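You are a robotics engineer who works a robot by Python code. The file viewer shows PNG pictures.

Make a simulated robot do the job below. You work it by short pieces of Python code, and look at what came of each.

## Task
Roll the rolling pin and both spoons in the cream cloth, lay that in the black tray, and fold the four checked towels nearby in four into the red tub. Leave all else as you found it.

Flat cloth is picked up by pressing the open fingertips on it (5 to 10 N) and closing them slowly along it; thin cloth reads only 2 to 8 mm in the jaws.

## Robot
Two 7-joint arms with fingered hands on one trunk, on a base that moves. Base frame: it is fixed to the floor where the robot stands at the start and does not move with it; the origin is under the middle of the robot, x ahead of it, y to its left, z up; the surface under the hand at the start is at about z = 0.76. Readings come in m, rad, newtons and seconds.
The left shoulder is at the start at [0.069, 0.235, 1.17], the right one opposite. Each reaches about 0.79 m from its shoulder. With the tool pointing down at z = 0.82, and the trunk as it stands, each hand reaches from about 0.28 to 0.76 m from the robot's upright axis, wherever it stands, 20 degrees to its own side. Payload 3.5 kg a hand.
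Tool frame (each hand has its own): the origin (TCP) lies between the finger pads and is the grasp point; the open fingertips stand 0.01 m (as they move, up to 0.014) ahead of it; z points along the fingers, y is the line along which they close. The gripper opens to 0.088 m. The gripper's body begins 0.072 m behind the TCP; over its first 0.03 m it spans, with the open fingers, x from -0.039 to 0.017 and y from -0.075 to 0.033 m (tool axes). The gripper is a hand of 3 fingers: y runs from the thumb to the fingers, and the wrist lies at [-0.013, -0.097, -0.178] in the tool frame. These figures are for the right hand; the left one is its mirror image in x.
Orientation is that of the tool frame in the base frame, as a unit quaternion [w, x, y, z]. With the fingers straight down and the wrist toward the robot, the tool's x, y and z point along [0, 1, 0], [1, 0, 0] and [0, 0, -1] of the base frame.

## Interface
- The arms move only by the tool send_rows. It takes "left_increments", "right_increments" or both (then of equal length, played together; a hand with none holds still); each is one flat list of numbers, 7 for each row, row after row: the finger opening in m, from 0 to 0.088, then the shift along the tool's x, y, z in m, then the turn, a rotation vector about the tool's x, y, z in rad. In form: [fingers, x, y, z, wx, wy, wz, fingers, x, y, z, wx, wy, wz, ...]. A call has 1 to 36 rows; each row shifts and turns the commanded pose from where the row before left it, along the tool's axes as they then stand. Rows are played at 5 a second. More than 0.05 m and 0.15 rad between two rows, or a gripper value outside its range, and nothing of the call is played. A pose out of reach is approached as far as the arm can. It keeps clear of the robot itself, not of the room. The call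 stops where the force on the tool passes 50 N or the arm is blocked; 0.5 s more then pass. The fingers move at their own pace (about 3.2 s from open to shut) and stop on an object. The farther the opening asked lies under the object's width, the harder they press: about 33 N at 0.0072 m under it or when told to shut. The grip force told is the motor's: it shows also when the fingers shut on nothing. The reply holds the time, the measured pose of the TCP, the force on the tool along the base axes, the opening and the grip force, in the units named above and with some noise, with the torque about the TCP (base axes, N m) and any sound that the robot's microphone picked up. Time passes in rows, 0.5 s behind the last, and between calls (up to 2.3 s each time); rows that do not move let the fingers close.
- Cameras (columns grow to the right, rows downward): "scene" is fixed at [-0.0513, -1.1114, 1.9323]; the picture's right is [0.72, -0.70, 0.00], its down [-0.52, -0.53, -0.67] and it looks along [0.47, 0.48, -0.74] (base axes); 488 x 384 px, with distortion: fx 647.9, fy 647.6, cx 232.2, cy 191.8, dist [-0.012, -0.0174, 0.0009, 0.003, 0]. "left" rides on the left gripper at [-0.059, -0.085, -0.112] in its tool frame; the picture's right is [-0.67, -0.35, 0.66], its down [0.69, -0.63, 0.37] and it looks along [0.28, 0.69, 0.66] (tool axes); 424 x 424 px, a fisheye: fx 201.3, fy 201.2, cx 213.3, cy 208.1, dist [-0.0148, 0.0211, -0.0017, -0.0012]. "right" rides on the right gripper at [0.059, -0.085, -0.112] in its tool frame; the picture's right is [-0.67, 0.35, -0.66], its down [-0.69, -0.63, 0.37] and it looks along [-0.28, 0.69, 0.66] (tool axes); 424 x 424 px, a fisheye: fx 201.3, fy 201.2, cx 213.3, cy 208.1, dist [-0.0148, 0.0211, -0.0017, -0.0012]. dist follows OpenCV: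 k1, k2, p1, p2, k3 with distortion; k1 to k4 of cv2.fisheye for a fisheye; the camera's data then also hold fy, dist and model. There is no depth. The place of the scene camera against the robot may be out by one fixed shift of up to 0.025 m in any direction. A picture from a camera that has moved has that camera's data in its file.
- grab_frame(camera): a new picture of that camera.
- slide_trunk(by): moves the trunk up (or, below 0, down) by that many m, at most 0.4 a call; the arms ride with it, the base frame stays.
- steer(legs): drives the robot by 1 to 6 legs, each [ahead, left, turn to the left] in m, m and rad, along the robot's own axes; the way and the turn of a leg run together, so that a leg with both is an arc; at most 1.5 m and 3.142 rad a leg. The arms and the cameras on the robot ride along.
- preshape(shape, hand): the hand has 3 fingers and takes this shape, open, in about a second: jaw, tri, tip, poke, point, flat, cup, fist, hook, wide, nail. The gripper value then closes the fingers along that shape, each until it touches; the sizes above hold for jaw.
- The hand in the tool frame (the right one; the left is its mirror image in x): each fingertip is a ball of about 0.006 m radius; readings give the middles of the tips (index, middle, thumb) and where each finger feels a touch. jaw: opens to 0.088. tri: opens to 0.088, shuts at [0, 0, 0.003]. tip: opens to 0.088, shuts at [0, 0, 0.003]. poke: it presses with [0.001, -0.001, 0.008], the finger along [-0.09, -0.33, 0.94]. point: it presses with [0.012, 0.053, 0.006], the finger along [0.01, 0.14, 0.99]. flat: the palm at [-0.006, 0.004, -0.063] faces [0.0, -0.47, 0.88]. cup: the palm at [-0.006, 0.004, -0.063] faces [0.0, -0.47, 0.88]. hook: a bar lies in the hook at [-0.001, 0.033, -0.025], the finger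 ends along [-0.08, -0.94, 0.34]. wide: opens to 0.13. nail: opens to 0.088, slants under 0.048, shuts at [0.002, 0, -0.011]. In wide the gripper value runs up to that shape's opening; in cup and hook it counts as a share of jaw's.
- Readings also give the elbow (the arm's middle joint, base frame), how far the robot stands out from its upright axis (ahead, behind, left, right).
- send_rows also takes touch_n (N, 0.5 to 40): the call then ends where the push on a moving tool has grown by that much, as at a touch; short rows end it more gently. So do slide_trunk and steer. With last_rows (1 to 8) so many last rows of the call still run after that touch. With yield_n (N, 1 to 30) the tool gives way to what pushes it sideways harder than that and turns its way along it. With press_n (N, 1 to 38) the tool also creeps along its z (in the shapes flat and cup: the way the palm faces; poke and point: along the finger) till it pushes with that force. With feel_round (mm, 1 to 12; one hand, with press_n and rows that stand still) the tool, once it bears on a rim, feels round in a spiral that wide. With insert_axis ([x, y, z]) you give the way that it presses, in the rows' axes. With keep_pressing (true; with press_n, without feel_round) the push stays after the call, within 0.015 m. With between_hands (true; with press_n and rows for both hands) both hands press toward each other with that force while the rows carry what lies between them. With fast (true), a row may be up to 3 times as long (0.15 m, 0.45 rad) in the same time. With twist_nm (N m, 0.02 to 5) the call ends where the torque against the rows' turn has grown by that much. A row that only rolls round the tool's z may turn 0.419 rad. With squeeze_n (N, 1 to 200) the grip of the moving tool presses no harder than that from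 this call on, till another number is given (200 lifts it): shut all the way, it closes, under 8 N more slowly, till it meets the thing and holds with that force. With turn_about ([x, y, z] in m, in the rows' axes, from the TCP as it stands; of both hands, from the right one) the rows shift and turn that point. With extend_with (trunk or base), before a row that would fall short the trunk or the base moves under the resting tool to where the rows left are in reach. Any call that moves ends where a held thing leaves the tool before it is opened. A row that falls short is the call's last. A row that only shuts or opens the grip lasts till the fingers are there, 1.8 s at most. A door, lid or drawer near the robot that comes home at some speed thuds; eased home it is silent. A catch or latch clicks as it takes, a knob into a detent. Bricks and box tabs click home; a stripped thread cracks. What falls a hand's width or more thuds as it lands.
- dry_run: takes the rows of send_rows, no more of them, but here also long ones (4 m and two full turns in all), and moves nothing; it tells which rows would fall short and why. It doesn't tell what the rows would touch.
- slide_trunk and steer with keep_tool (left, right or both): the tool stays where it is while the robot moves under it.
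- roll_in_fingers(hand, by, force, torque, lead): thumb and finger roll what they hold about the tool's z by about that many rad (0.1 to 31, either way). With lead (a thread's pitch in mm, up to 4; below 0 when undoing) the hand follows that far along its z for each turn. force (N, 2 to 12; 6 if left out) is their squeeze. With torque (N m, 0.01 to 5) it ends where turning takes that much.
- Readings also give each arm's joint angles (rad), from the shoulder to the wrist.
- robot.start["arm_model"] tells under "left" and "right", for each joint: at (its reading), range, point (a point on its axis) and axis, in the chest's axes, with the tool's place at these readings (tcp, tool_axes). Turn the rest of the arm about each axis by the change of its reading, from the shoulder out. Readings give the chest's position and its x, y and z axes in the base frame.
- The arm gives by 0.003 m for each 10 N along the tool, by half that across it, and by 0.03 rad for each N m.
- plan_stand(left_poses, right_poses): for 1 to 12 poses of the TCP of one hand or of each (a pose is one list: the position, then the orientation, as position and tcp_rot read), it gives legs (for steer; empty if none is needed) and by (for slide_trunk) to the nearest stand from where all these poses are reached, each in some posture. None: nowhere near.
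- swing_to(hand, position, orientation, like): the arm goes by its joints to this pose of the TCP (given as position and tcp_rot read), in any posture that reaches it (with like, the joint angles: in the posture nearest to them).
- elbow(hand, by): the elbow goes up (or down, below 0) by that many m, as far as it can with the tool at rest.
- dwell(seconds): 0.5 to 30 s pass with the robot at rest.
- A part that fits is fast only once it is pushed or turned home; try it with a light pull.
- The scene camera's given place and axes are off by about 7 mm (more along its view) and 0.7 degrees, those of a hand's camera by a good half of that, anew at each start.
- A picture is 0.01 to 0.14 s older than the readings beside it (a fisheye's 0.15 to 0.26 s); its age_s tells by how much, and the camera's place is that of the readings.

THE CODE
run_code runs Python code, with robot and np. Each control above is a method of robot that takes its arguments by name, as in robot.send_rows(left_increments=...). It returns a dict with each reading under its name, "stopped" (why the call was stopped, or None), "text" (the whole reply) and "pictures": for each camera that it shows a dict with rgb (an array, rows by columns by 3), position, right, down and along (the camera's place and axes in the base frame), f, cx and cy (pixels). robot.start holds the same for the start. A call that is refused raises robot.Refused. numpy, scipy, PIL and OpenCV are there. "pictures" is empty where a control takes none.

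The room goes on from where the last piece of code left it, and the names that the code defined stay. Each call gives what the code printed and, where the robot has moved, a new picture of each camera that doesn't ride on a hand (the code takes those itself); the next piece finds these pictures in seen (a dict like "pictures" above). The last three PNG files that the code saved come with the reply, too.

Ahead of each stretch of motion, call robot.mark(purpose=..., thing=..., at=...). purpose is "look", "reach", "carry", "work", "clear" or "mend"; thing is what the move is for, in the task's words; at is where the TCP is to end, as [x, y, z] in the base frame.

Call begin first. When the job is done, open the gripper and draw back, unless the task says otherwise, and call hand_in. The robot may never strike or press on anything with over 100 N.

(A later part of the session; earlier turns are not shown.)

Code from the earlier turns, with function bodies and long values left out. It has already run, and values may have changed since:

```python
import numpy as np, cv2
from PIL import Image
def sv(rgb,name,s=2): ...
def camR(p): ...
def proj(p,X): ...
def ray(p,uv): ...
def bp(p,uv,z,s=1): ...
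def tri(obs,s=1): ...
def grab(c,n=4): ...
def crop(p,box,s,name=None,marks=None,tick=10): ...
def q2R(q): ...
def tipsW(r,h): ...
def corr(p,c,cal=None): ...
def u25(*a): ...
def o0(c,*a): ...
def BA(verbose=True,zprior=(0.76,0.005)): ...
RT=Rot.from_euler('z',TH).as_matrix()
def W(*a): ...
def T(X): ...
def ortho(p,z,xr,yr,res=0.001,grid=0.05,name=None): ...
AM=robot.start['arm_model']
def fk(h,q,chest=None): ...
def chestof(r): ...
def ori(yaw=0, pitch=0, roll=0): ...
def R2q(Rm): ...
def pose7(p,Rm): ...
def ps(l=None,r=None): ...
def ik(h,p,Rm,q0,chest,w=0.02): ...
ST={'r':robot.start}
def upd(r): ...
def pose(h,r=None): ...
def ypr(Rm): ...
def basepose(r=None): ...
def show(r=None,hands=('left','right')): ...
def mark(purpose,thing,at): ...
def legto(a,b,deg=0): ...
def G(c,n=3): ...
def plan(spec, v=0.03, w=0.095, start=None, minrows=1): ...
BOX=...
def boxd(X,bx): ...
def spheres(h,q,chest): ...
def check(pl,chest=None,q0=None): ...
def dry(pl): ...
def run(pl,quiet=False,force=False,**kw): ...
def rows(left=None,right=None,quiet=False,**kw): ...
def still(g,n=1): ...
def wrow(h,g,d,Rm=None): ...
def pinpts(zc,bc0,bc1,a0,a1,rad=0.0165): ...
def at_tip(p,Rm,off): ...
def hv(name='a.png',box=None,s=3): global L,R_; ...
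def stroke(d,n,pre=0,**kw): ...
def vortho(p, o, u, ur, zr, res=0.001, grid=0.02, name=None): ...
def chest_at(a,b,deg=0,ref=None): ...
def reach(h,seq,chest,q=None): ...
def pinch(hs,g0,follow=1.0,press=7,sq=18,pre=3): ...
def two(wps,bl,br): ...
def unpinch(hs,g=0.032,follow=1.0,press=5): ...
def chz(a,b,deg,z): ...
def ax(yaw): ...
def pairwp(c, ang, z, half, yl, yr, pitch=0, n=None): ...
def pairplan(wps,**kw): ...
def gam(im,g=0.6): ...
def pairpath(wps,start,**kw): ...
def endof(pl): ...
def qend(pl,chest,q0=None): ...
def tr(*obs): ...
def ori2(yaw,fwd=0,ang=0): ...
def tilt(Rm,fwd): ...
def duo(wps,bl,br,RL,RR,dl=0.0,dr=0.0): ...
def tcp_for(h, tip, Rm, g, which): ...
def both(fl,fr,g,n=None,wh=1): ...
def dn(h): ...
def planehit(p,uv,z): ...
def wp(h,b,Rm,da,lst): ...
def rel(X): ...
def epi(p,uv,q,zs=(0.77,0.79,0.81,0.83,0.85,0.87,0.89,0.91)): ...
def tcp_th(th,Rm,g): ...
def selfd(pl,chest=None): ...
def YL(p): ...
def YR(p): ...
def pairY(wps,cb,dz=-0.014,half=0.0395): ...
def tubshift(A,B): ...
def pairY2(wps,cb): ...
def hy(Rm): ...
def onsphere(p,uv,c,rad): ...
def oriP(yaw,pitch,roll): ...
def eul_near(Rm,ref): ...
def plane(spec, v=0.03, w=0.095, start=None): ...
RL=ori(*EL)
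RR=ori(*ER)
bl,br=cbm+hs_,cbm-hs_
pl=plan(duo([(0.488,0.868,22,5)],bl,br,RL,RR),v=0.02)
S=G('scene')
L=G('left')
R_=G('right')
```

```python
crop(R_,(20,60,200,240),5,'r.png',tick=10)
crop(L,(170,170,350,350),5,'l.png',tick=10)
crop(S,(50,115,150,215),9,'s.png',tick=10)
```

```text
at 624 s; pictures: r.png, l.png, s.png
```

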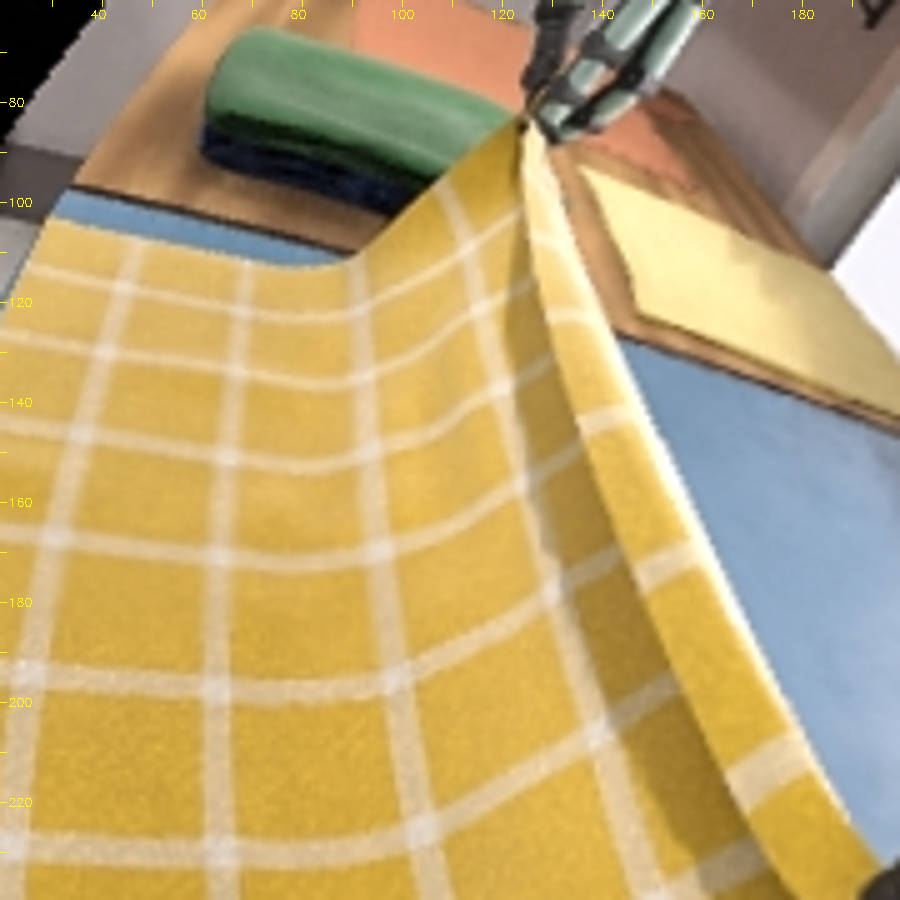

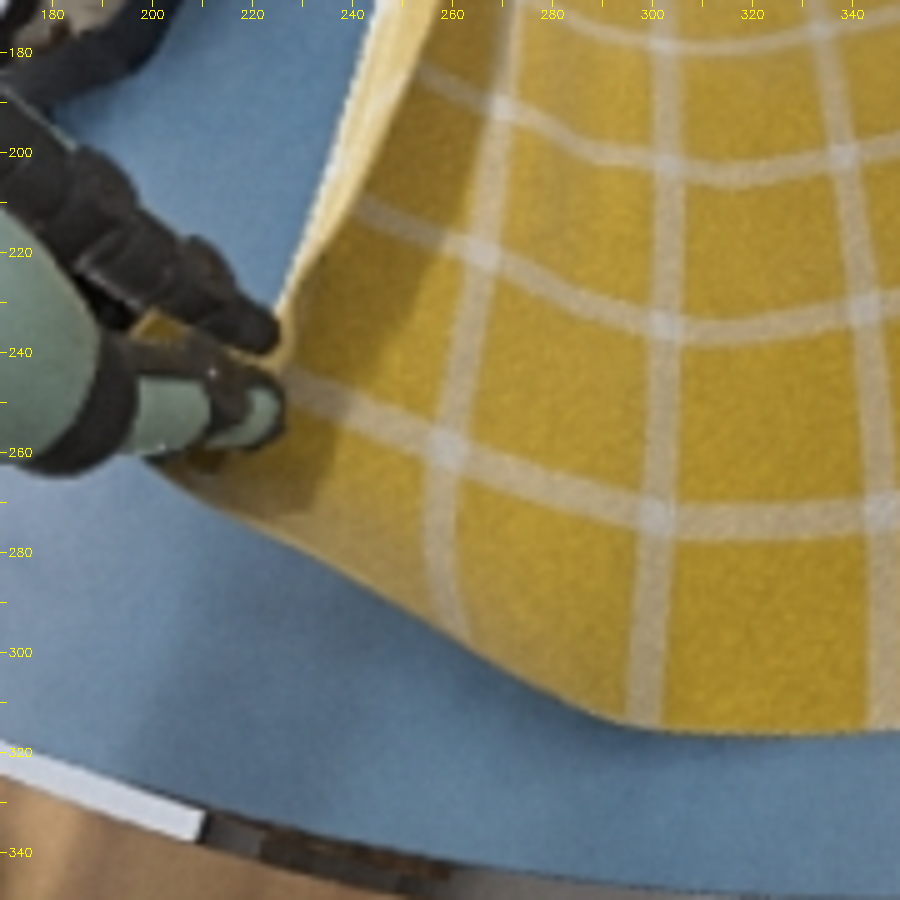

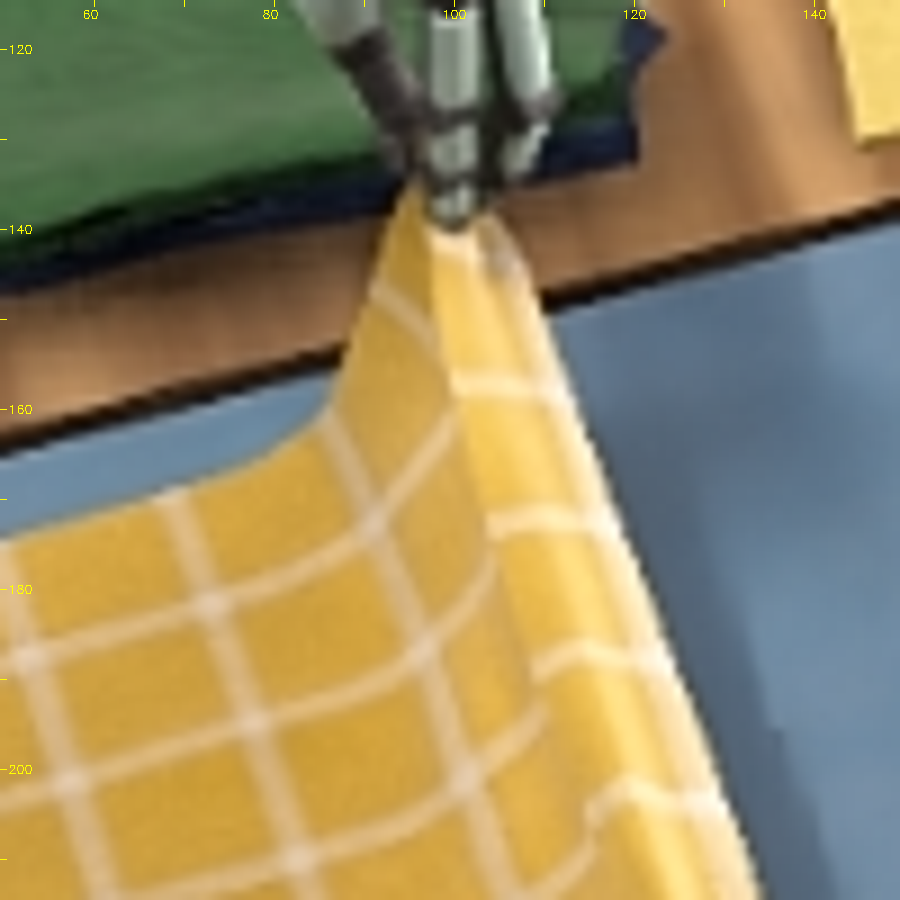

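```python
pl=plan(duo([(0.42,0.872,20),(0.352,0.828,20)],bl,br,RL,RR,dl=-0.002,dr=0.004),v=0.018)
check(pl)
mark('work','yellow checked towel: first fold',(0.32,-0.045,0.78))
run(pl)
S=G('scene');L=G('left');R_=G('right')
crop(S,(0,100,244,340),4,'s.png',tick=20)
Image.fromarray(np.hstack([crop(L,(0,0,424,424),1.8,tick=20),crop(R_,(0,0,424,424),1.8,tick=20)])).save('lr.png')
Image.fromarray(np.vstack([ortho(p,0.762,(0.25,0.55),(-0.35,0.3),0.001) for p in (S,L,R_)])).save('o.png')
```

```text
left rows 9 ikerr 0.0000 q [ 0.34  0.68 -0.4   1.62  1.68 -1.11 -0.32] {}
right rows 9 ikerr 0.0000 q [ 0.5   0.97 -0.85  1.7   1.62 -0.53 -0.22] {}
t=626.2 stopped: None base [-0.1   -0.045  0.093] chest [-0.106 -0.047  1.215] trunk [-0.29, 0.165]
  left [0.3503 0.129  0.8277] ypr [-51.7  12.9 -12.1] gap 0.0 gF 20.1 F [-0.5 -1.2 -0.2] elb [0.037 0.367 0.987] q [ 0.33  0.68 -0.39  1.63  1.67 -1.11 -0.33]
  right [ 0.3561 -0.2186  0.829 ] ypr [43.6 15.1 12.5] gap 0.0 gF 19.7 F [3.1 3.4 0.8] elb [ 0.071 -0.514  1.063] q [ 0.52  0.99 -0.88  1.71  1.62 -0.49 -0.21]
  > left joints allow a turn about the tool's z of: [3.84, -2.094]
  > right joints allow a turn about the tool's z of: [0.0, -4.014]
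at 626 s; pictures: scene, s.png, lr.png, o.png
```

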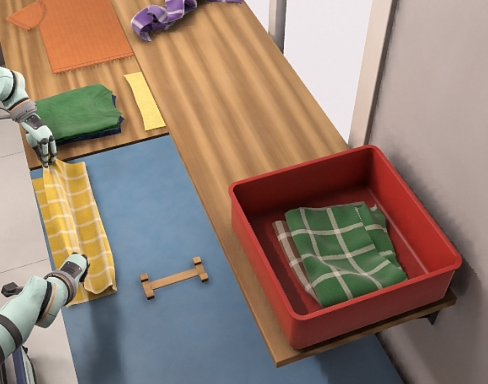

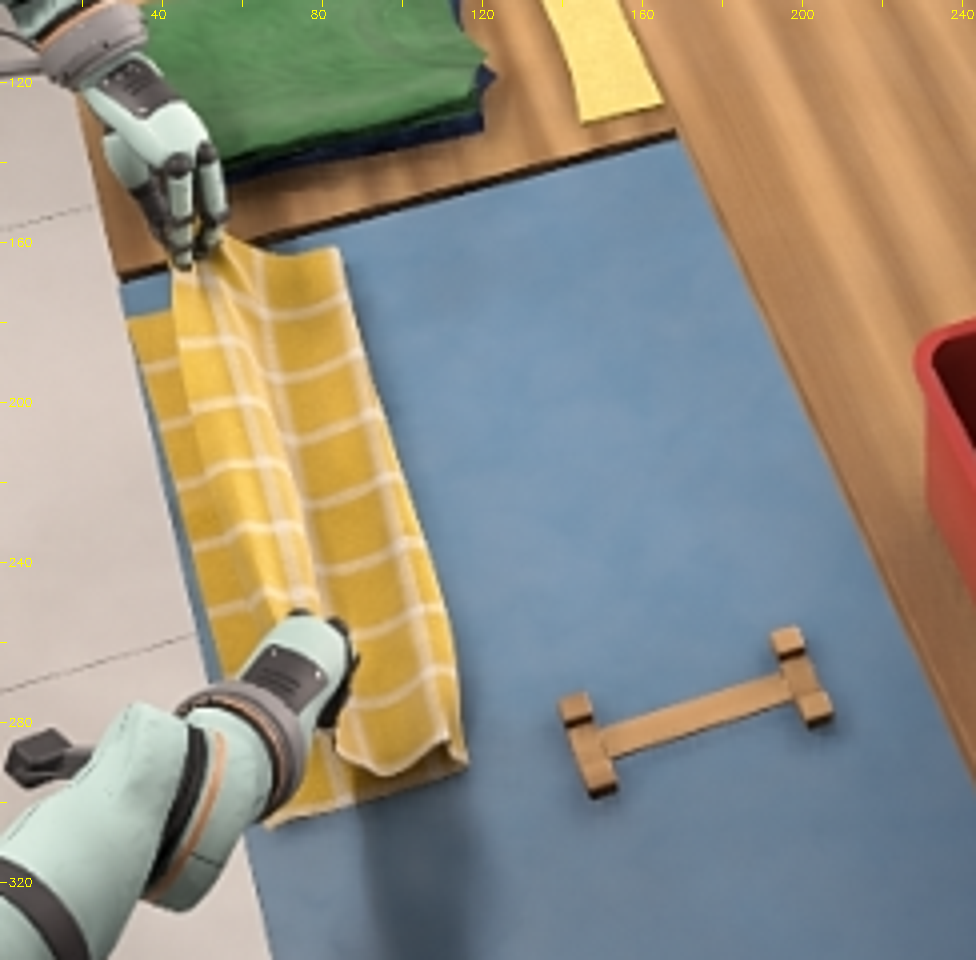

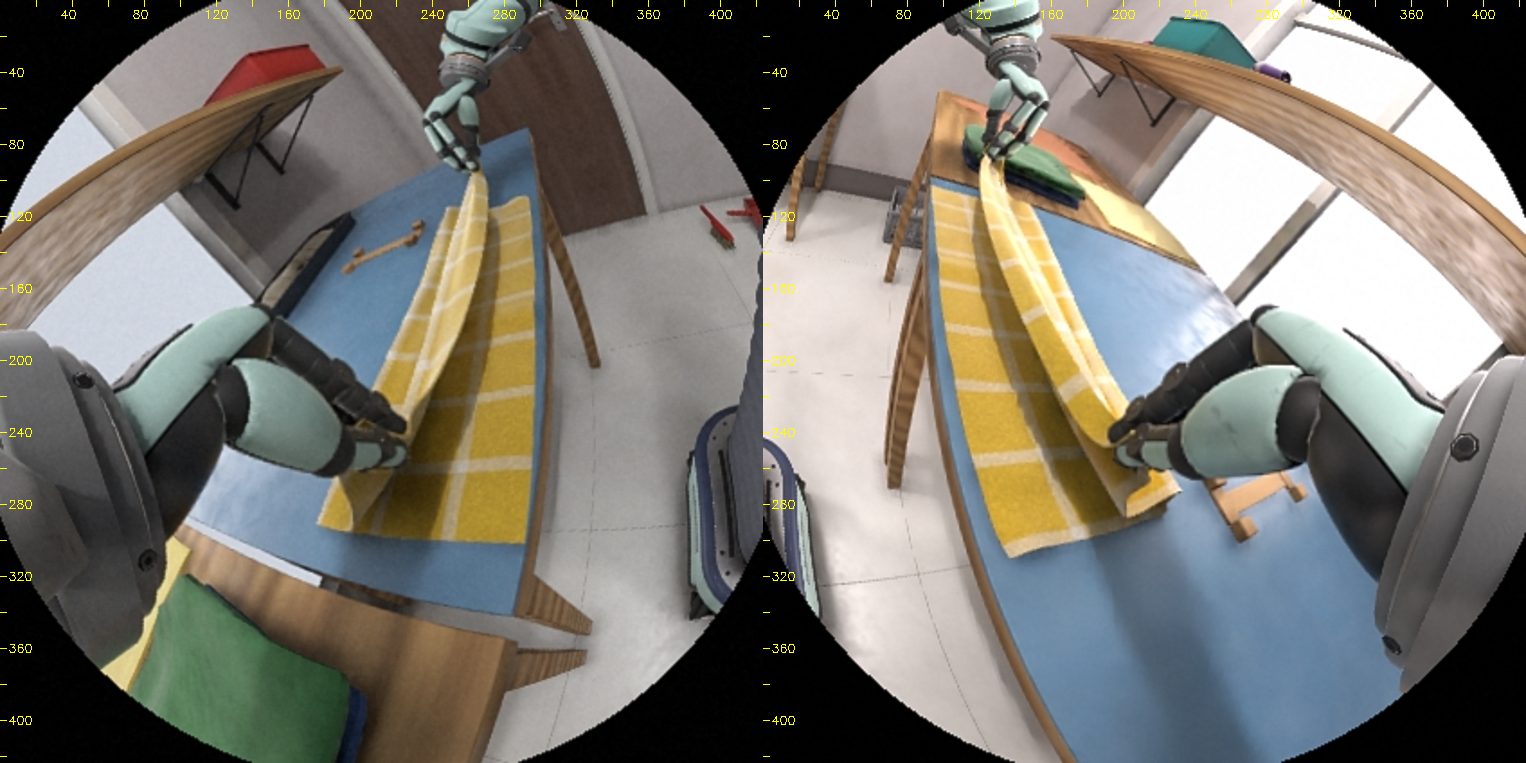

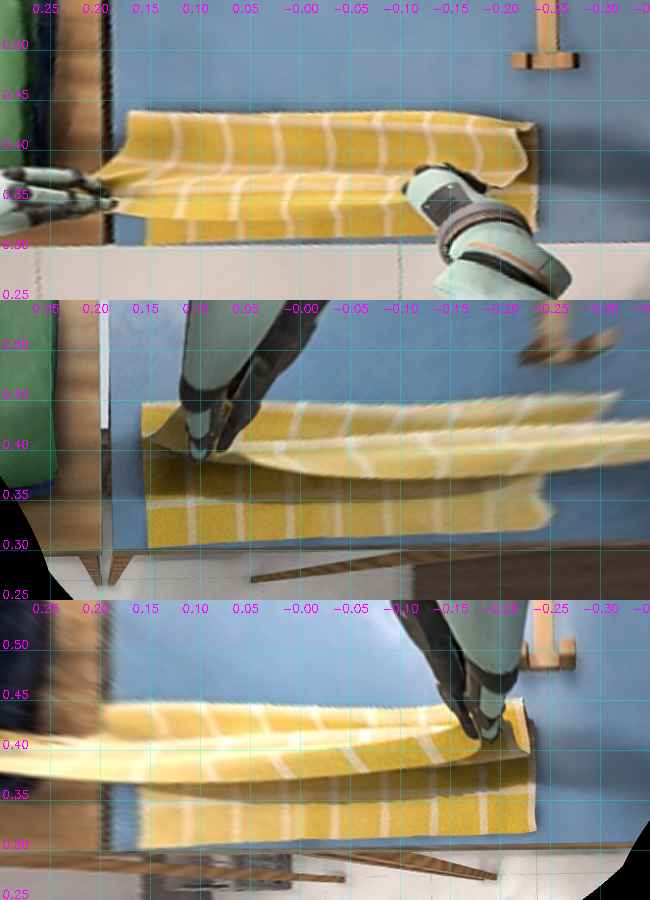

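```python
pl=plan({'left':[((0.346,bl,0.776),tilt(RL,20),0,4)],'right':[((0.364,br,0.776),tilt(RR,20),0,4)]},v=0.018)
mark('work','yellow checked towel: first fold, drawn to the table edge',(0.33,-0.045,0.771))
run(pl,quiet=True)
r=rows(left=still(0,3)+[wrow('left',0,(-0.0045,0,0))]*4,right=still(0,3)+[wrow('right',0,(-0.0075,0,0))]*4,press_n=4.5)
S=G('scene');L=G('left');R_=G('right')
crop(S,(0,100,244,340),4,'s.png',tick=20)
Image.fromarray(np.hstack([crop(L,(0,0,424,424),1.8,tick=20),crop(R_,(0,0,424,424),1.8,tick=20)])).save('lr.png')
Image.fromarray(np.vstack([ortho(p,0.762,(0.25,0.55),(-0.35,0.3),0.001) for p in (S,L,R_)])).save('o.png')
```

```text
t=629.3 stopped: None base [-0.1   -0.045  0.093] chest [-0.107 -0.047  1.215] trunk [-0.29, 0.165]
  left [0.3279 0.1281 0.7742] ypr [-51.7  12.5 -12.5] gap 0.0 gF 19.8 F [ 1.8 -1.2  3.1] elb [0.016 0.353 0.97 ] q [ 0.26  0.62 -0.4   1.55  1.66 -1.04 -0.48]
  right [ 0.335  -0.2193  0.7768] ypr [44.2 14.8 12.2] gap 0.0 gF 19.5 F [2.3 4.4 4.7] elb [ 0.055 -0.501  1.034] q [ 0.43  0.91 -0.88  1.62  1.66 -0.44 -0.41]
  > left joints allow a turn about the tool's z of: [3.665, -1.92]
  > right joints allow a turn about the tool's z of: [0.0, -4.014]
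at 629 s; pictures: scene, s.png, lr.png, o.png
```

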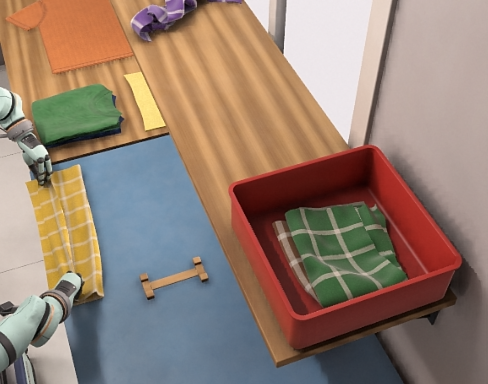

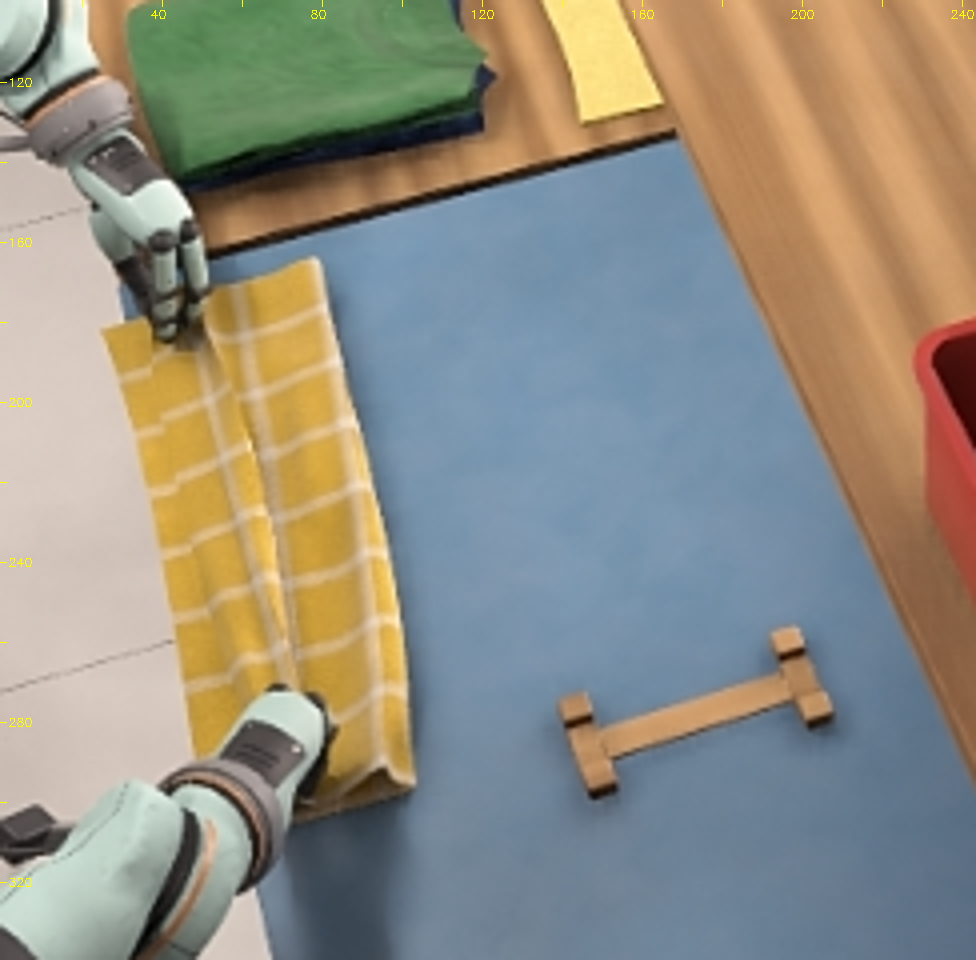

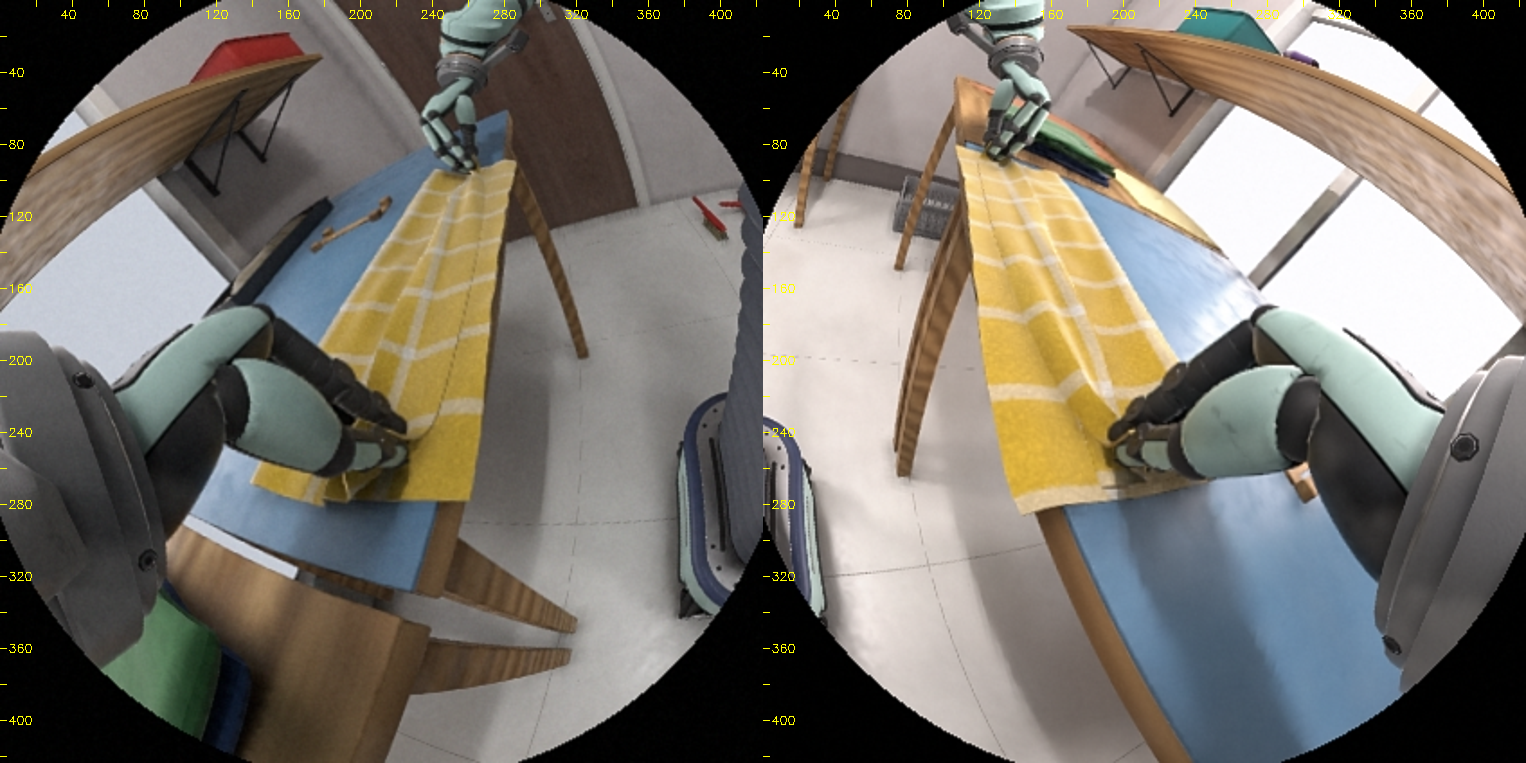

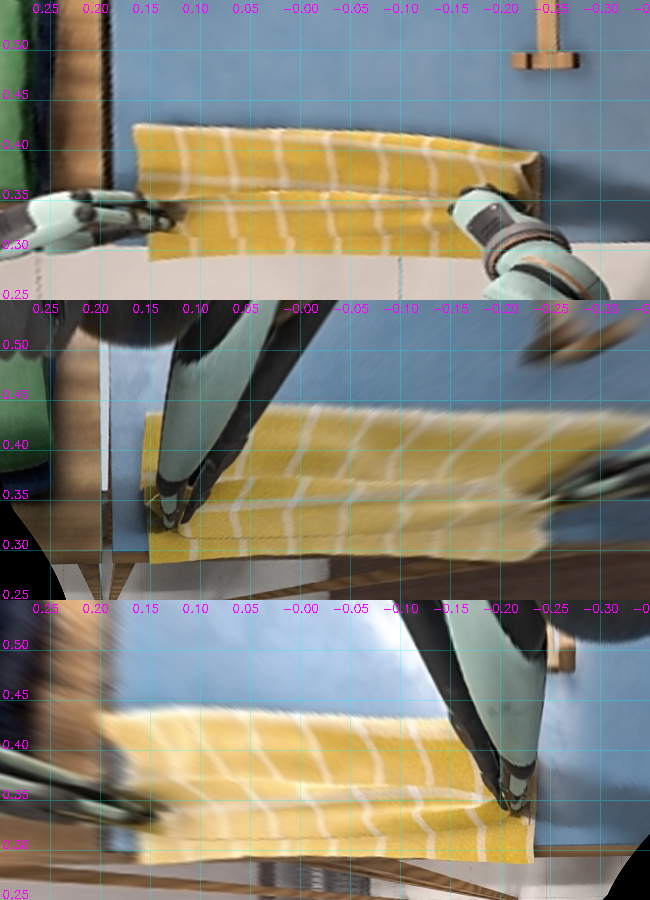

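```python
S=G('scene',5)
crop(S,(40,240,130,320),10,'s.png',tick=10)
crop(L,(180,70,310,200),7,'l.png',tick=10)
for uv in [(103.5,296),(96,291),(76,301)]:
    print(uv,np.round(planehit(S,uv,0.763),3),np.round(planehit(S,uv,0.785),3))
```

```text
(103.5, 296) [ 0.398 -0.239  0.763] [ 0.398 -0.254  0.785]
(96, 291) [ 0.386 -0.221  0.763] [ 0.386 -0.237  0.785]
(76, 301) [ 0.341 -0.231  0.763] [ 0.342 -0.246  0.785]
at 629 s; pictures: s.png, l.png
```

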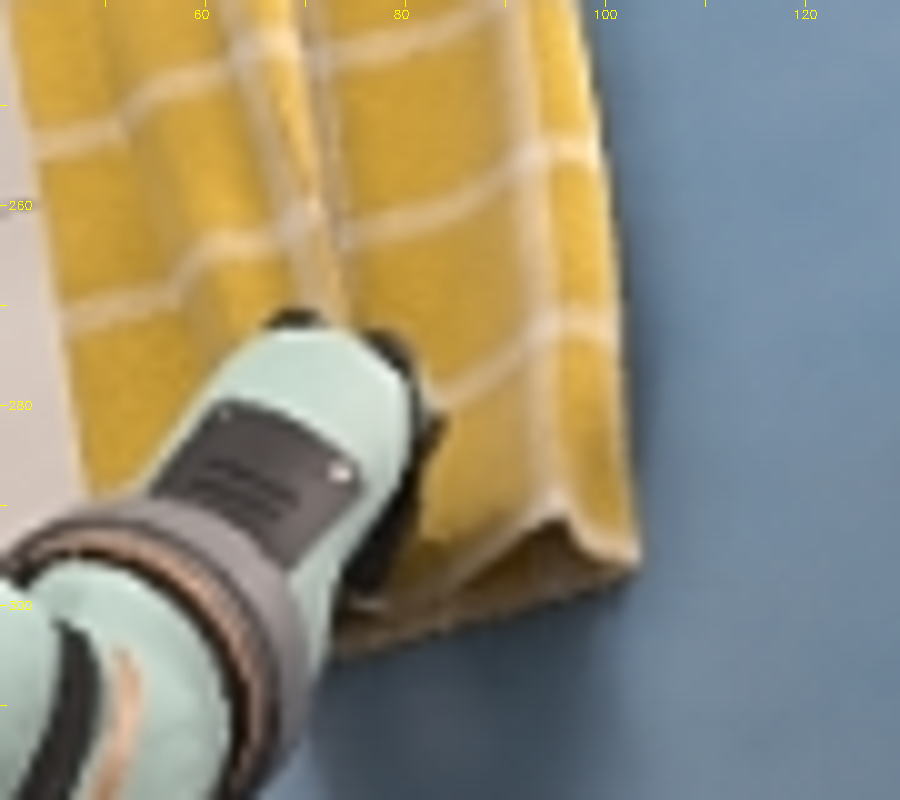

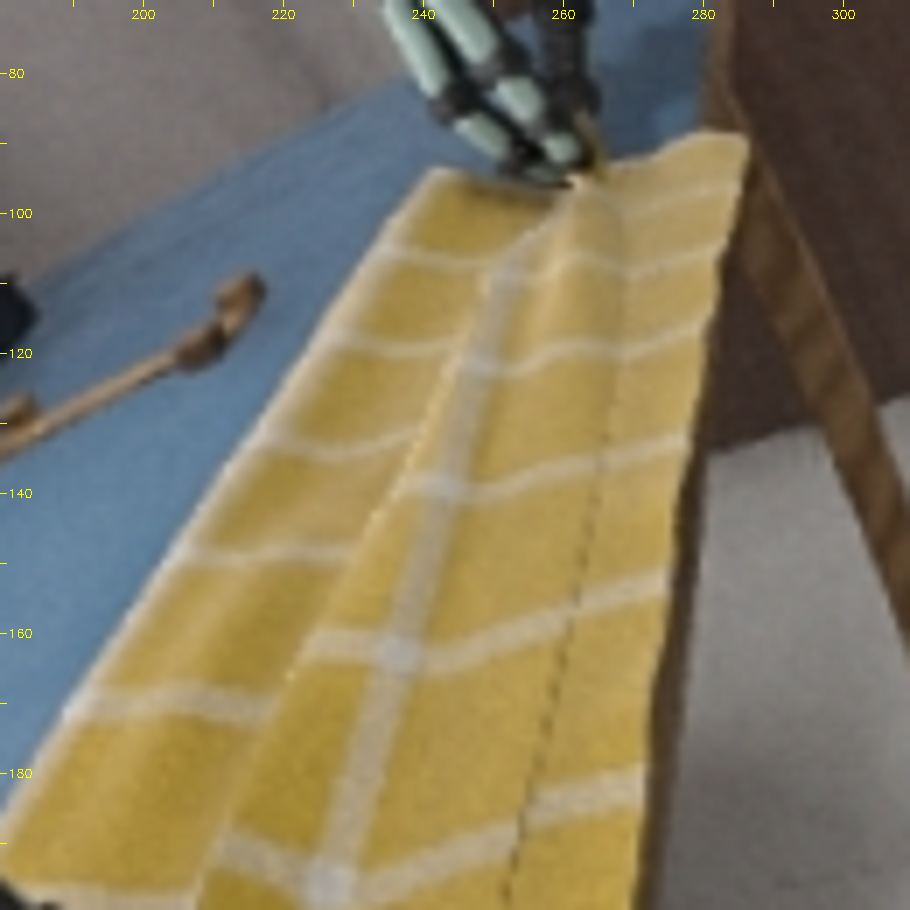

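```python
pl=plan({'left':[((0.318,bl,0.792),tilt(RL,20),0,2),((0.303,bl,0.778),tilt(RL,20),0,3)],'right':[((0.318,br,0.794),tilt(RR,20),0,2),((0.299,br,0.779),tilt(RR,20),0,3)]},v=0.018)
mark('work','yellow checked towel: first fold, edge on edge',(0.30,-0.045,0.778))
run(pl)
S=G('scene');L=G('left');R_=G('right')
crop(S,(0,140,170,330),5,'s.png',tick=20)
Image.fromarray(np.hstack([crop(L,(0,0,424,424),1.8,tick=20),crop(R_,(0,0,424,424),1.8,tick=20)])).save('lr.png')
Image.fromarray(np.vstack([ortho(p,0.764,(0.25,0.48),(-0.3,0.25),0.0007) for p in (S,L,R_)])).save('o.png')
print(np.round(AM['left']['range'],2).tolist(),np.round(AM['right']['range'],2).tolist())
```

```text
t=630.8 stopped: None base [-0.1   -0.045  0.093] chest [-0.107 -0.048  1.215] trunk [-0.29, 0.165]
  left [0.3026 0.1286 0.7766] ypr [-51.6  12.8 -12.4] gap 0.0 gF 20.3 F [-0.2 -2.   0.8] elb [-0.007  0.363  0.97 ] q [ 0.18  0.65 -0.4   1.65  1.63 -1.02 -0.46]
  right [ 0.2976 -0.2189  0.7773] ypr [43.5 14.6 12.4] gap 0.0 gF 20.2 F [1.5 3.4 0.8] elb [ 0.031 -0.517  1.04 ] q [ 0.35  0.97 -0.9   1.76  1.46 -0.38 -0.24]
  > left joints allow a turn about the tool's z of: [3.84, -1.745]
  > right joints allow a turn about the tool's z of: [0.0, 0.0]
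[[-1.15, 2.97], [-0.4, 2.57], [-2.57, 2.57], [0.03, 2.51], [-2.86, 2.86], [-2.86, 2.86], [-3.0, 3.0]] [[-1.15, 2.97], [-0.4, 2.57], [-2.57, 2.57], [0.03, 2.51], [-2.86, 2.86], [-2.86, 2.86], [-3.0, 3.0]]
at 631 s; pictures: scene, s.png, lr.png, o.png
```

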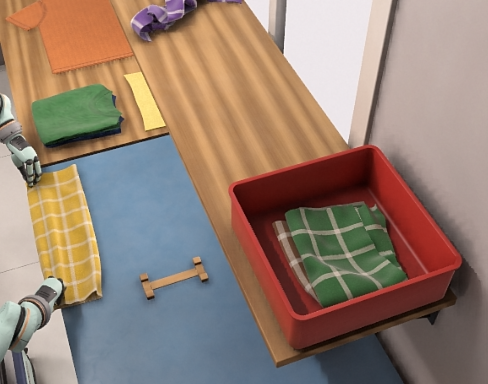

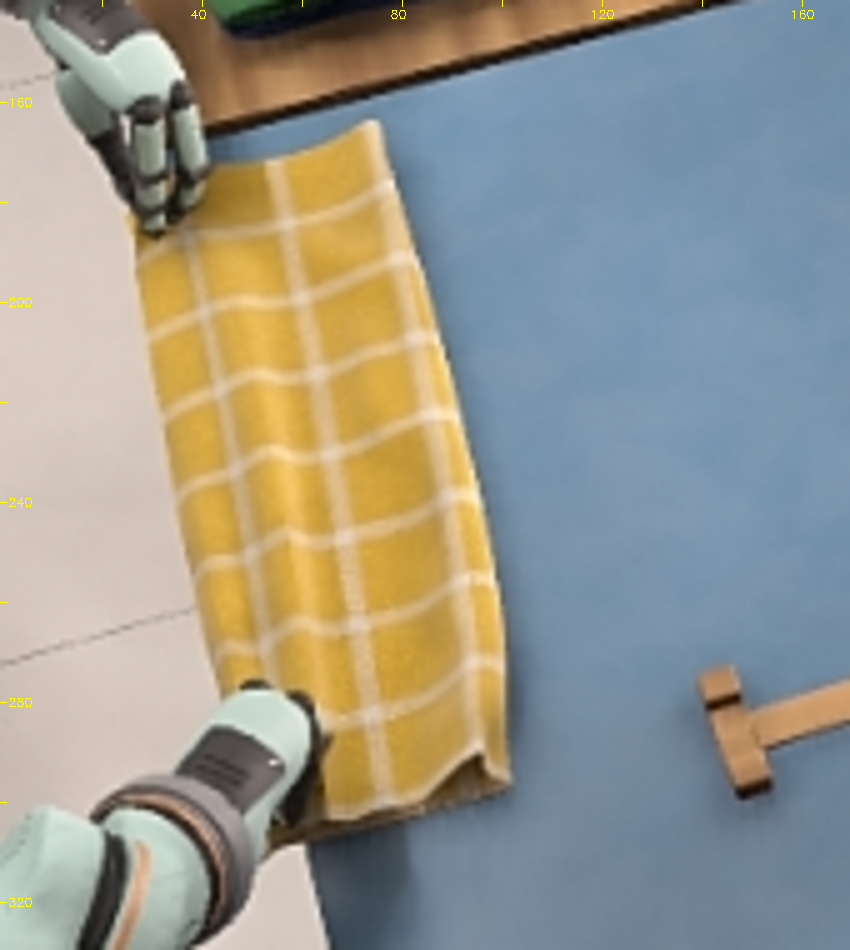

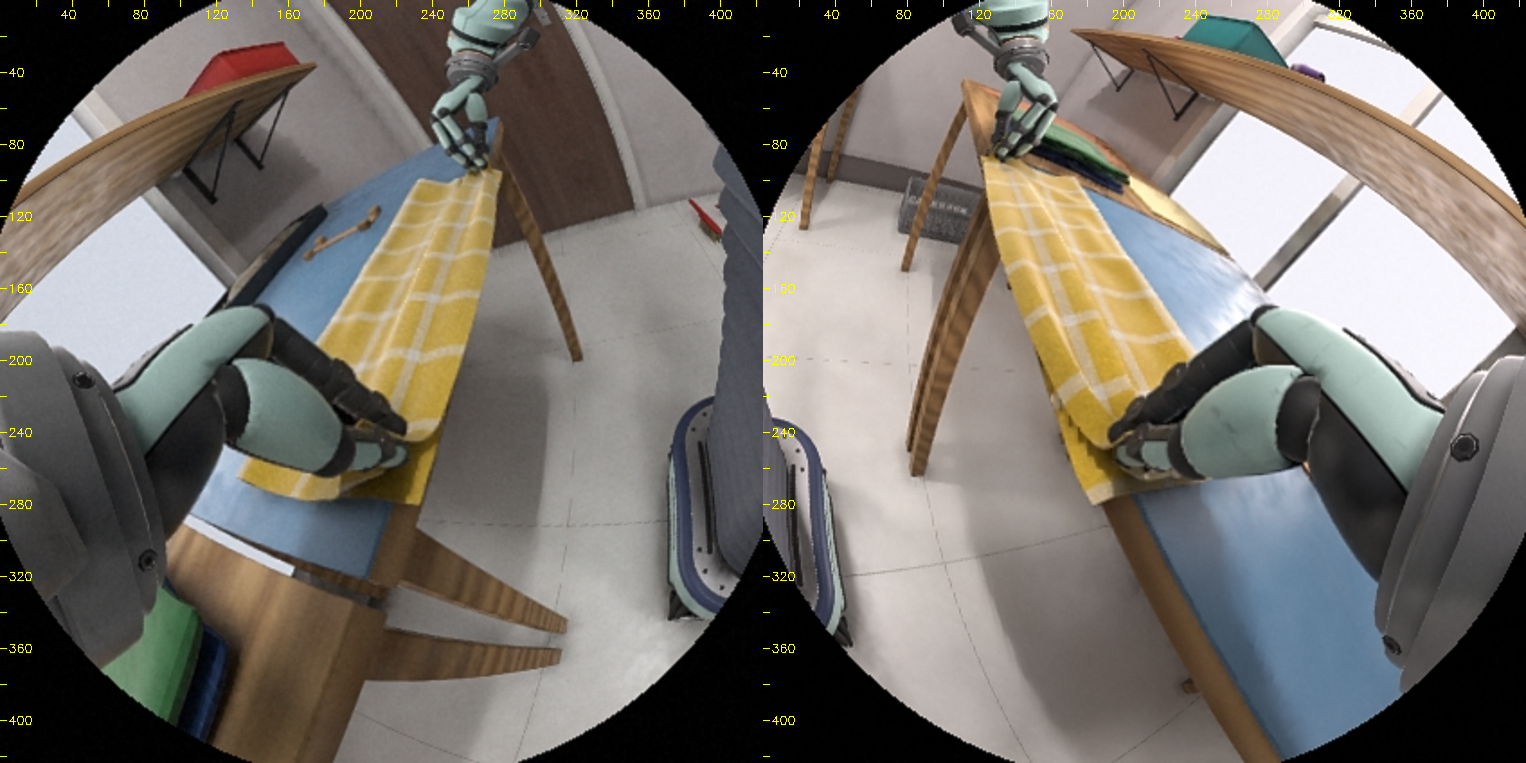

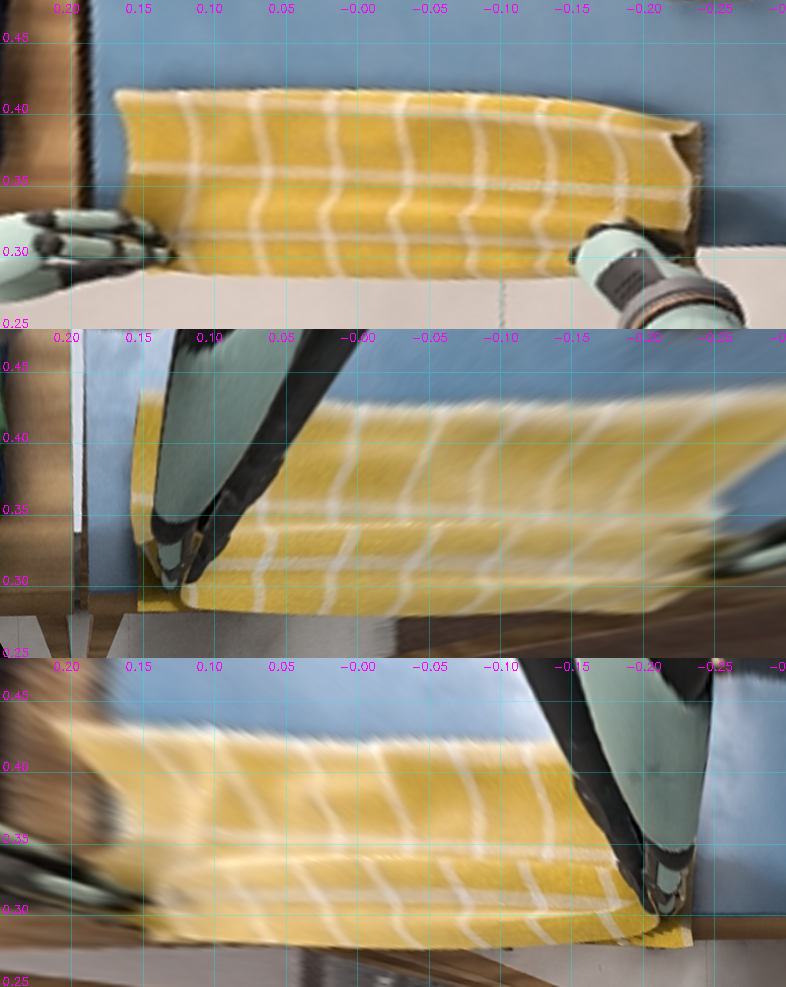

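```python
def evalseq(seq,chest,q0=None,verbose=True):
    # seq: list of {'left':(p,R),'right':(p,R)}
    q={h:np.array((q0 or {}).get(h,ST['r'][h+'_joint angles'])) for h in ('left','right')}; res=[]
    cp=T(chest[0])
    for s in seq:
        sp={};e={}
        for h in q:
            for it in range(2): q[h],ep,er=ik(h,W(s[h][0]),RT@s[h][1],q[h],chest)
            sp[h]=spheres(h,q[h],chest); e[h]=(ep,er)
        d=min((round(float(np.linalg.norm(c1-c2)-r1-r2),3),n1,n2) for c1,r1,n1 in sp['left'] for c2,r2,n2 in sp['right'])
        body=min((round(float(np.linalg.norm(c[:2]-cp[:2])-r),3),h,n) for h in q for c,r,n in sp[h] if n!='upper')
        box=min((round(float(boxd(c,bx)-r),3),h,n,bn) for h in q for c,r,n in sp[h] for bn,bx in BOX.items())
        if verbose: print('err',np.round([e['left'][0],e['left'][1],e['right'][0],e['right'][1]],3),d,body,box,'\n     qL',np.round(q['left'],2),'qR',np.round(q['right'],2))
        res.append((max(e['left'][0],e['right'][0]),d[0],body[0],box[0]))
    return np.array(res)
seq=[{'left':((0.308,0.131,0.782),ori(-45,42,0)),'right':((0.408,0.138,0.771),ori(45,0,0))},
     {'left':((0.305,0.10,0.86),ori(-60,25,8)),'right':((0.405,0.10,0.86),ori(65,0,0))},
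     {'left':((0.305,-0.04,0.93),ori(-85,5,20)),'right':((0.40,-0.04,0.93),ori(85,0,0))},
     {'left':((0.305,-0.16,0.86),ori(-100,-5,25)),'right':((0.395,-0.16,0.86),ori(100,10,0))},
     {'left':((0.305,-0.215,0.785),ori(-110,-10,25)),'right':((0.385,-0.215,0.785),ori(110,15,0))}]
for a,b,z in [(-0.10,-0.045,1.215),(-0.05,-0.045,1.18),(-0.02,-0.045,1.18),(-0.05,-0.02,1.12)]:
    print('base',a,b,z); evalseq(seq,chz(a,b,0,z))
print(ST['r']['stands out (ahead, behind, left, right)'] if 'stands out (ahead, behind, left, right)' in ST['r'] else [k for k in ST['r'] if 'stand' in k])
```

```text
base -0.1 -0.045 1.215
err [0.    0.    0.003 0.007] (0.007, 'finger', 'cam') (0.219, 'right', 'fore') (0.034, 'right', 'finger', 'table') 
     qL [-0.11  0.23 -0.01  1.6   1.93 -0.92 -1.35] qR [ 1.21 -0.35 -1.19  0.2   1.19 -0.55  0.2 ]
err [0. 0. 0. 0.] (0.029, 'finger', 'cam') (0.287, 'left', 'fore') (0.12, 'right', 'finger', 'shirts') 
     qL [-0.01  0.31 -0.09  1.99  1.39 -1.22 -0.62] qR [ 1.21  0.1  -1.18  0.97  1.4  -0.91  0.14]
err [0. 0. 0. 0.] (0.051, 'finger', 'cam') (0.269, 'left', 'fore') (0.133, 'right', 'wrist', 'shelf') 
     qL [ 0.41  0.18 -0.45  2.05  1.18 -1.75 -0.22] qR [ 1.14  0.53 -1.01  1.37  1.85 -1.23 -0.26]
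err [0. 0. 0. 0.] (0.072, 'wrist', 'hand') (0.231, 'left', 'fore') (0.117, 'left', 'finger', 'table') 
     qL [ 0.57 -0.02 -0.72  1.61  0.92 -1.51 -0.5 ] qR [ 0.87  0.61 -0.78  1.16  2.21 -1.49 -0.96]
err [0. 0. 0. 0.] (0.062, 'wrist', 'hand') (0.214, 'left', 'fore') (0.045, 'left', 'finger', 'table') 
     qL [ 0.68 -0.15 -0.82  1.16  0.88 -1.22 -0.8 ] qR [ 0.89  0.46 -0.7   0.6   2.38 -1.8  -1.39]
base -0.05 -0.045 1.18
err [0. 0. 0. 0.] (0.007, 'finger', 'cam') (0.25, 'right', 'fore') (0.033, 'right', 'finger', 'table') 
     qL [-0.28  0.29 -0.04  1.86  1.87 -0.87 -1.24] qR [ 0.94 -0.12 -1.    0.98  0.7  -1.05  0.71]
err [0. 0. 0. 0.] (0.029, 'finger', 'cam') (0.291, 'left', 'fore') (0.12, 'right', 'finger', 'shirts') 
     qL [-0.13  0.37 -0.09  2.23  1.37 -1.26 -0.48] qR [ 1.01  0.1  -0.93  1.33  1.16 -1.28  0.39]
err [0. 0. 0. 0.] (0.051, 'finger', 'cam') (0.254, 'left', 'cam') (0.133, 'right', 'wrist', 'shelf') 
     qL [ 0.41  0.22 -0.52  2.27  1.23 -1.91  0.03] qR [ 0.97  0.5  -0.76  1.66  1.73 -1.53  0.03]
err [0. 0. 0. 0.] (0.072, 'wrist', 'hand') (0.222, 'left', 'fore') (0.117, 'left', 'finger', 'table') 
     qL [ 0.55  0.03 -0.82  1.85  0.95 -1.68 -0.25] qR [ 0.67  0.61 -0.52  1.52  2.07 -1.67 -0.65]
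err [0. 0. 0. 0.] (0.062, 'wrist', 'hand') (0.212, 'left', 'fore') (0.045, 'left', 'finger', 'table') 
     qL [ 0.63 -0.08 -0.94  1.46  0.88 -1.4  -0.54] qR [ 0.62  0.57 -0.47  1.19  2.24 -1.87 -1.04]
base -0.02 -0.045 1.18
err [0. 0. 0. 0.] (0.007, 'finger', 'cam') (0.238, 'right', 'fore') (0.033, 'right', 'finger', 'table') 
     qL [-0.37  0.27 -0.03  1.92  1.89 -0.9  -1.28] qR [ 0.83 -0.12 -0.98  1.13  0.62 -1.17  0.76]
err [0. 0. 0. 0.] (0.029, 'finger', 'cam') (0.277, 'left', 'cam') (0.12, 'right', 'finger', 'shirts') 
     qL [-0.23  0.33 -0.08  2.31  1.37 -1.28 -0.51] qR [ 0.93  0.09 -0.9   1.46  1.1  -1.38  0.47]
err [0. 0. 0. 0.] (0.051, 'finger', 'cam') (0.226, 'left', 'cam') (0.133, 'right', 'wrist', 'shelf') 
     qL [ 0.31  0.16 -0.53  2.36  1.21 -2.02  0.05] qR [ 0.9   0.5  -0.73  1.79  1.69 -1.59  0.13]
err [0. 0. 0. 0.] (0.072, 'wrist', 'hand') (0.196, 'left', 'fore') (0.117, 'left', 'finger', 'table') 
     qL [ 0.46 -0.   -0.85  1.93  0.9  -1.74 -0.23] qR [ 0.58  0.62 -0.47  1.66  2.04 -1.7  -0.58]
err [0. 0. 0. 0.] (0.062, 'wrist', 'hand') (0.19, 'left', 'fore') (0.045, 'left', 'finger', 'table') 
     qL [ 0.55 -0.09 -0.98  1.55  0.82 -1.45 -0.49] qR [ 0.51  0.58 -0.42  1.35  2.21 -1.88 -0.98]
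base -0.05 -0.02 1.12
err [0. 0. 0. 0.] (0.007, 'finger', 'cam') (0.284, 'right', 'fore') (0.033, 'right', 'finger', 'table') 
     qL [-0.27  0.43 -0.16  2.09  1.61 -0.69 -0.93] qR [ 0.97  0.02 -0.98  1.28  0.84 -1.3   0.83]
err [0. 0. 0. 0.] (0.029, 'finger', 'cam') (0.282, 'left', 'cam') (0.12, 'right', 'finger', 'shirts') 
     qL [ 0.    0.52 -0.19  2.39  1.27 -1.26 -0.11] qR [ 1.06  0.2  -0.86  1.5   1.29 -1.45  0.5 ]
err [0. 0. 0. 0.] (0.051, 'finger', 'cam') (0.247, 'left', 'cam') (0.113, 'left', 'upper', 'shirts') 
     qL [ 0.73  0.36 -0.64  2.29  1.37 -1.9   0.38] qR [ 1.03  0.57 -0.66  1.74  1.88 -1.68  0.13]
err [0. 0. 0. 0.] (0.072, 'wrist', 'hand') (0.252, 'left', 'fore') (0.117, 'left', 'finger', 'table') 
     qL [ 0.85  0.08 -0.92  1.86  1.12 -1.71  0.04] qR [ 0.7   0.68 -0.41  1.61  2.2  -1.83 -0.49]
err [0. 0. 0. 0.] (0.062, 'wrist', 'hand') (0.242, 'left', 'fore') (0.045, 'left', 'finger', 'table') 
     qL [ 0.87 -0.06 -1.04  1.5   1.04 -1.45 -0.29] qR [ 0.61  0.65 -0.37  1.34  2.36 -2.02 -0.84]
['stands out']
at 631 s; pictures: none, as the robot has not moved
```

```python
seq[0]={'left':((0.308,0.131,0.782),ori(-45,47,0)),'right':((0.408,0.138,0.771),ori(45,-5,6))}
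seq[1]={'left':((0.305,0.10,0.86),ori(-60,28,10)),'right':((0.405,0.10,0.86),ori(65,-2,5))}
for a,b,z in [(-0.10,-0.045,1.15),(-0.10,-0.045,1.11)]:
    print('base',a,b,z); evalseq(seq,chz(a,b,0,z))
print(ST['r']['stands out'], ST['r']['chest axes'])
S=G('scene',5)
crop(S,(20,140,120,220),10,'s.png',tick=10)
crop(R_,(110,70,210,150),10,'r.png',tick=10)
crop(L,(110,220,260,310),7,'l.png',tick=10)
```

```text
base -0.1 -0.045 1.15
err [0. 0. 0. 0.] (0.022, 'finger', 'cam') (0.266, 'right', 'fore') (0.029, 'right', 'finger', 'table') 
     qL [-0.14  0.27 -0.    1.79  1.93 -0.9  -1.22] qR [ 1.25 -0.17 -1.08  0.57  1.24 -0.92  0.44]
err [0. 0. 0. 0.] (0.04, 'finger', 'cam') (0.303, 'left', 'fore') (0.12, 'right', 'finger', 'shirts') 
     qL [ 0.02  0.37 -0.06  2.16  1.4  -1.26 -0.44] qR [ 1.25  0.11 -0.99  1.02  1.51 -1.18  0.21]
err [0. 0. 0. 0.] (0.051, 'finger', 'cam') (0.302, 'left', 'cam') (0.133, 'right', 'wrist', 'shelf') 
     qL [ 0.61  0.3  -0.48  2.13  1.35 -1.85  0.06] qR [ 1.16  0.52 -0.84  1.44  1.88 -1.46 -0.11]
err [0. 0. 0. 0.] (0.072, 'wrist', 'hand') (0.266, 'left', 'fore') (0.117, 'left', 'finger', 'table') 
     qL [ 0.73  0.06 -0.76  1.73  1.09 -1.65 -0.25] qR [ 0.87  0.64 -0.62  1.31  2.2  -1.65 -0.72]
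err [0. 0. 0. 0.] (0.062, 'wrist', 'hand') (0.246, 'left', 'fore') (0.045, 'left', 'finger', 'table') 
     qL [ 0.79 -0.07 -0.88  1.35  1.02 -1.4  -0.57] qR [ 0.83  0.57 -0.58  0.95  2.36 -1.89 -1.1 ]
base -0.1 -0.045 1.11
err [0. 0. 0. 0.] (0.022, 'finger', 'cam') (0.287, 'right', 'fore') (0.029, 'right', 'finger', 'table') 
     qL [-0.15  0.36 -0.03  1.93  1.84 -0.83 -1.05] qR [ 1.28 -0.08 -1.08  0.76  1.26 -1.05  0.59]
err [0. 0. 0. 0.] (0.04, 'finger', 'cam') (0.334, 'left', 'cam') (0.12, 'right', 'finger', 'shirts') 
     qL [ 0.09  0.5  -0.09  2.24  1.4  -1.25 -0.25] qR [ 1.3   0.14 -0.96  1.08  1.55 -1.27  0.29]
err [0. 0. 0. 0.] (0.051, 'finger', 'cam') (0.302, 'left', 'cam') (0.133, 'right', 'wrist', 'shelf') 
     qL [ 0.78  0.43 -0.53  2.16  1.46 -1.81  0.21] qR [ 1.21  0.54 -0.8   1.46  1.94 -1.54 -0.03]
err [0. 0. 0. 0.] (0.072, 'wrist', 'hand') (0.289, 'left', 'fore') (0.117, 'left', 'finger', 'table') 
     qL [ 0.88  0.14 -0.81  1.79  1.22 -1.67 -0.1 ] qR [ 0.91  0.66 -0.58  1.37  2.24 -1.72 -0.61]
err [0. 0. 0. 0.] (0.062, 'wrist', 'hand') (0.27, 'left', 'fore') (0.045, 'left', 'finger', 'table') 
     qL [ 0.91 -0.01 -0.93  1.44  1.13 -1.45 -0.43] qR [ 0.83  0.61 -0.54  1.08  2.4  -1.94 -0.96]
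[0.44, 0.25, 0.49, 0.55] [[0.9118, -0.4038, -0.0742], [0.405, 0.9143, 0.0002], [0.0678, -0.0303, 0.9972]]
at 631 s; pictures: s.png, r.png, l.png
```

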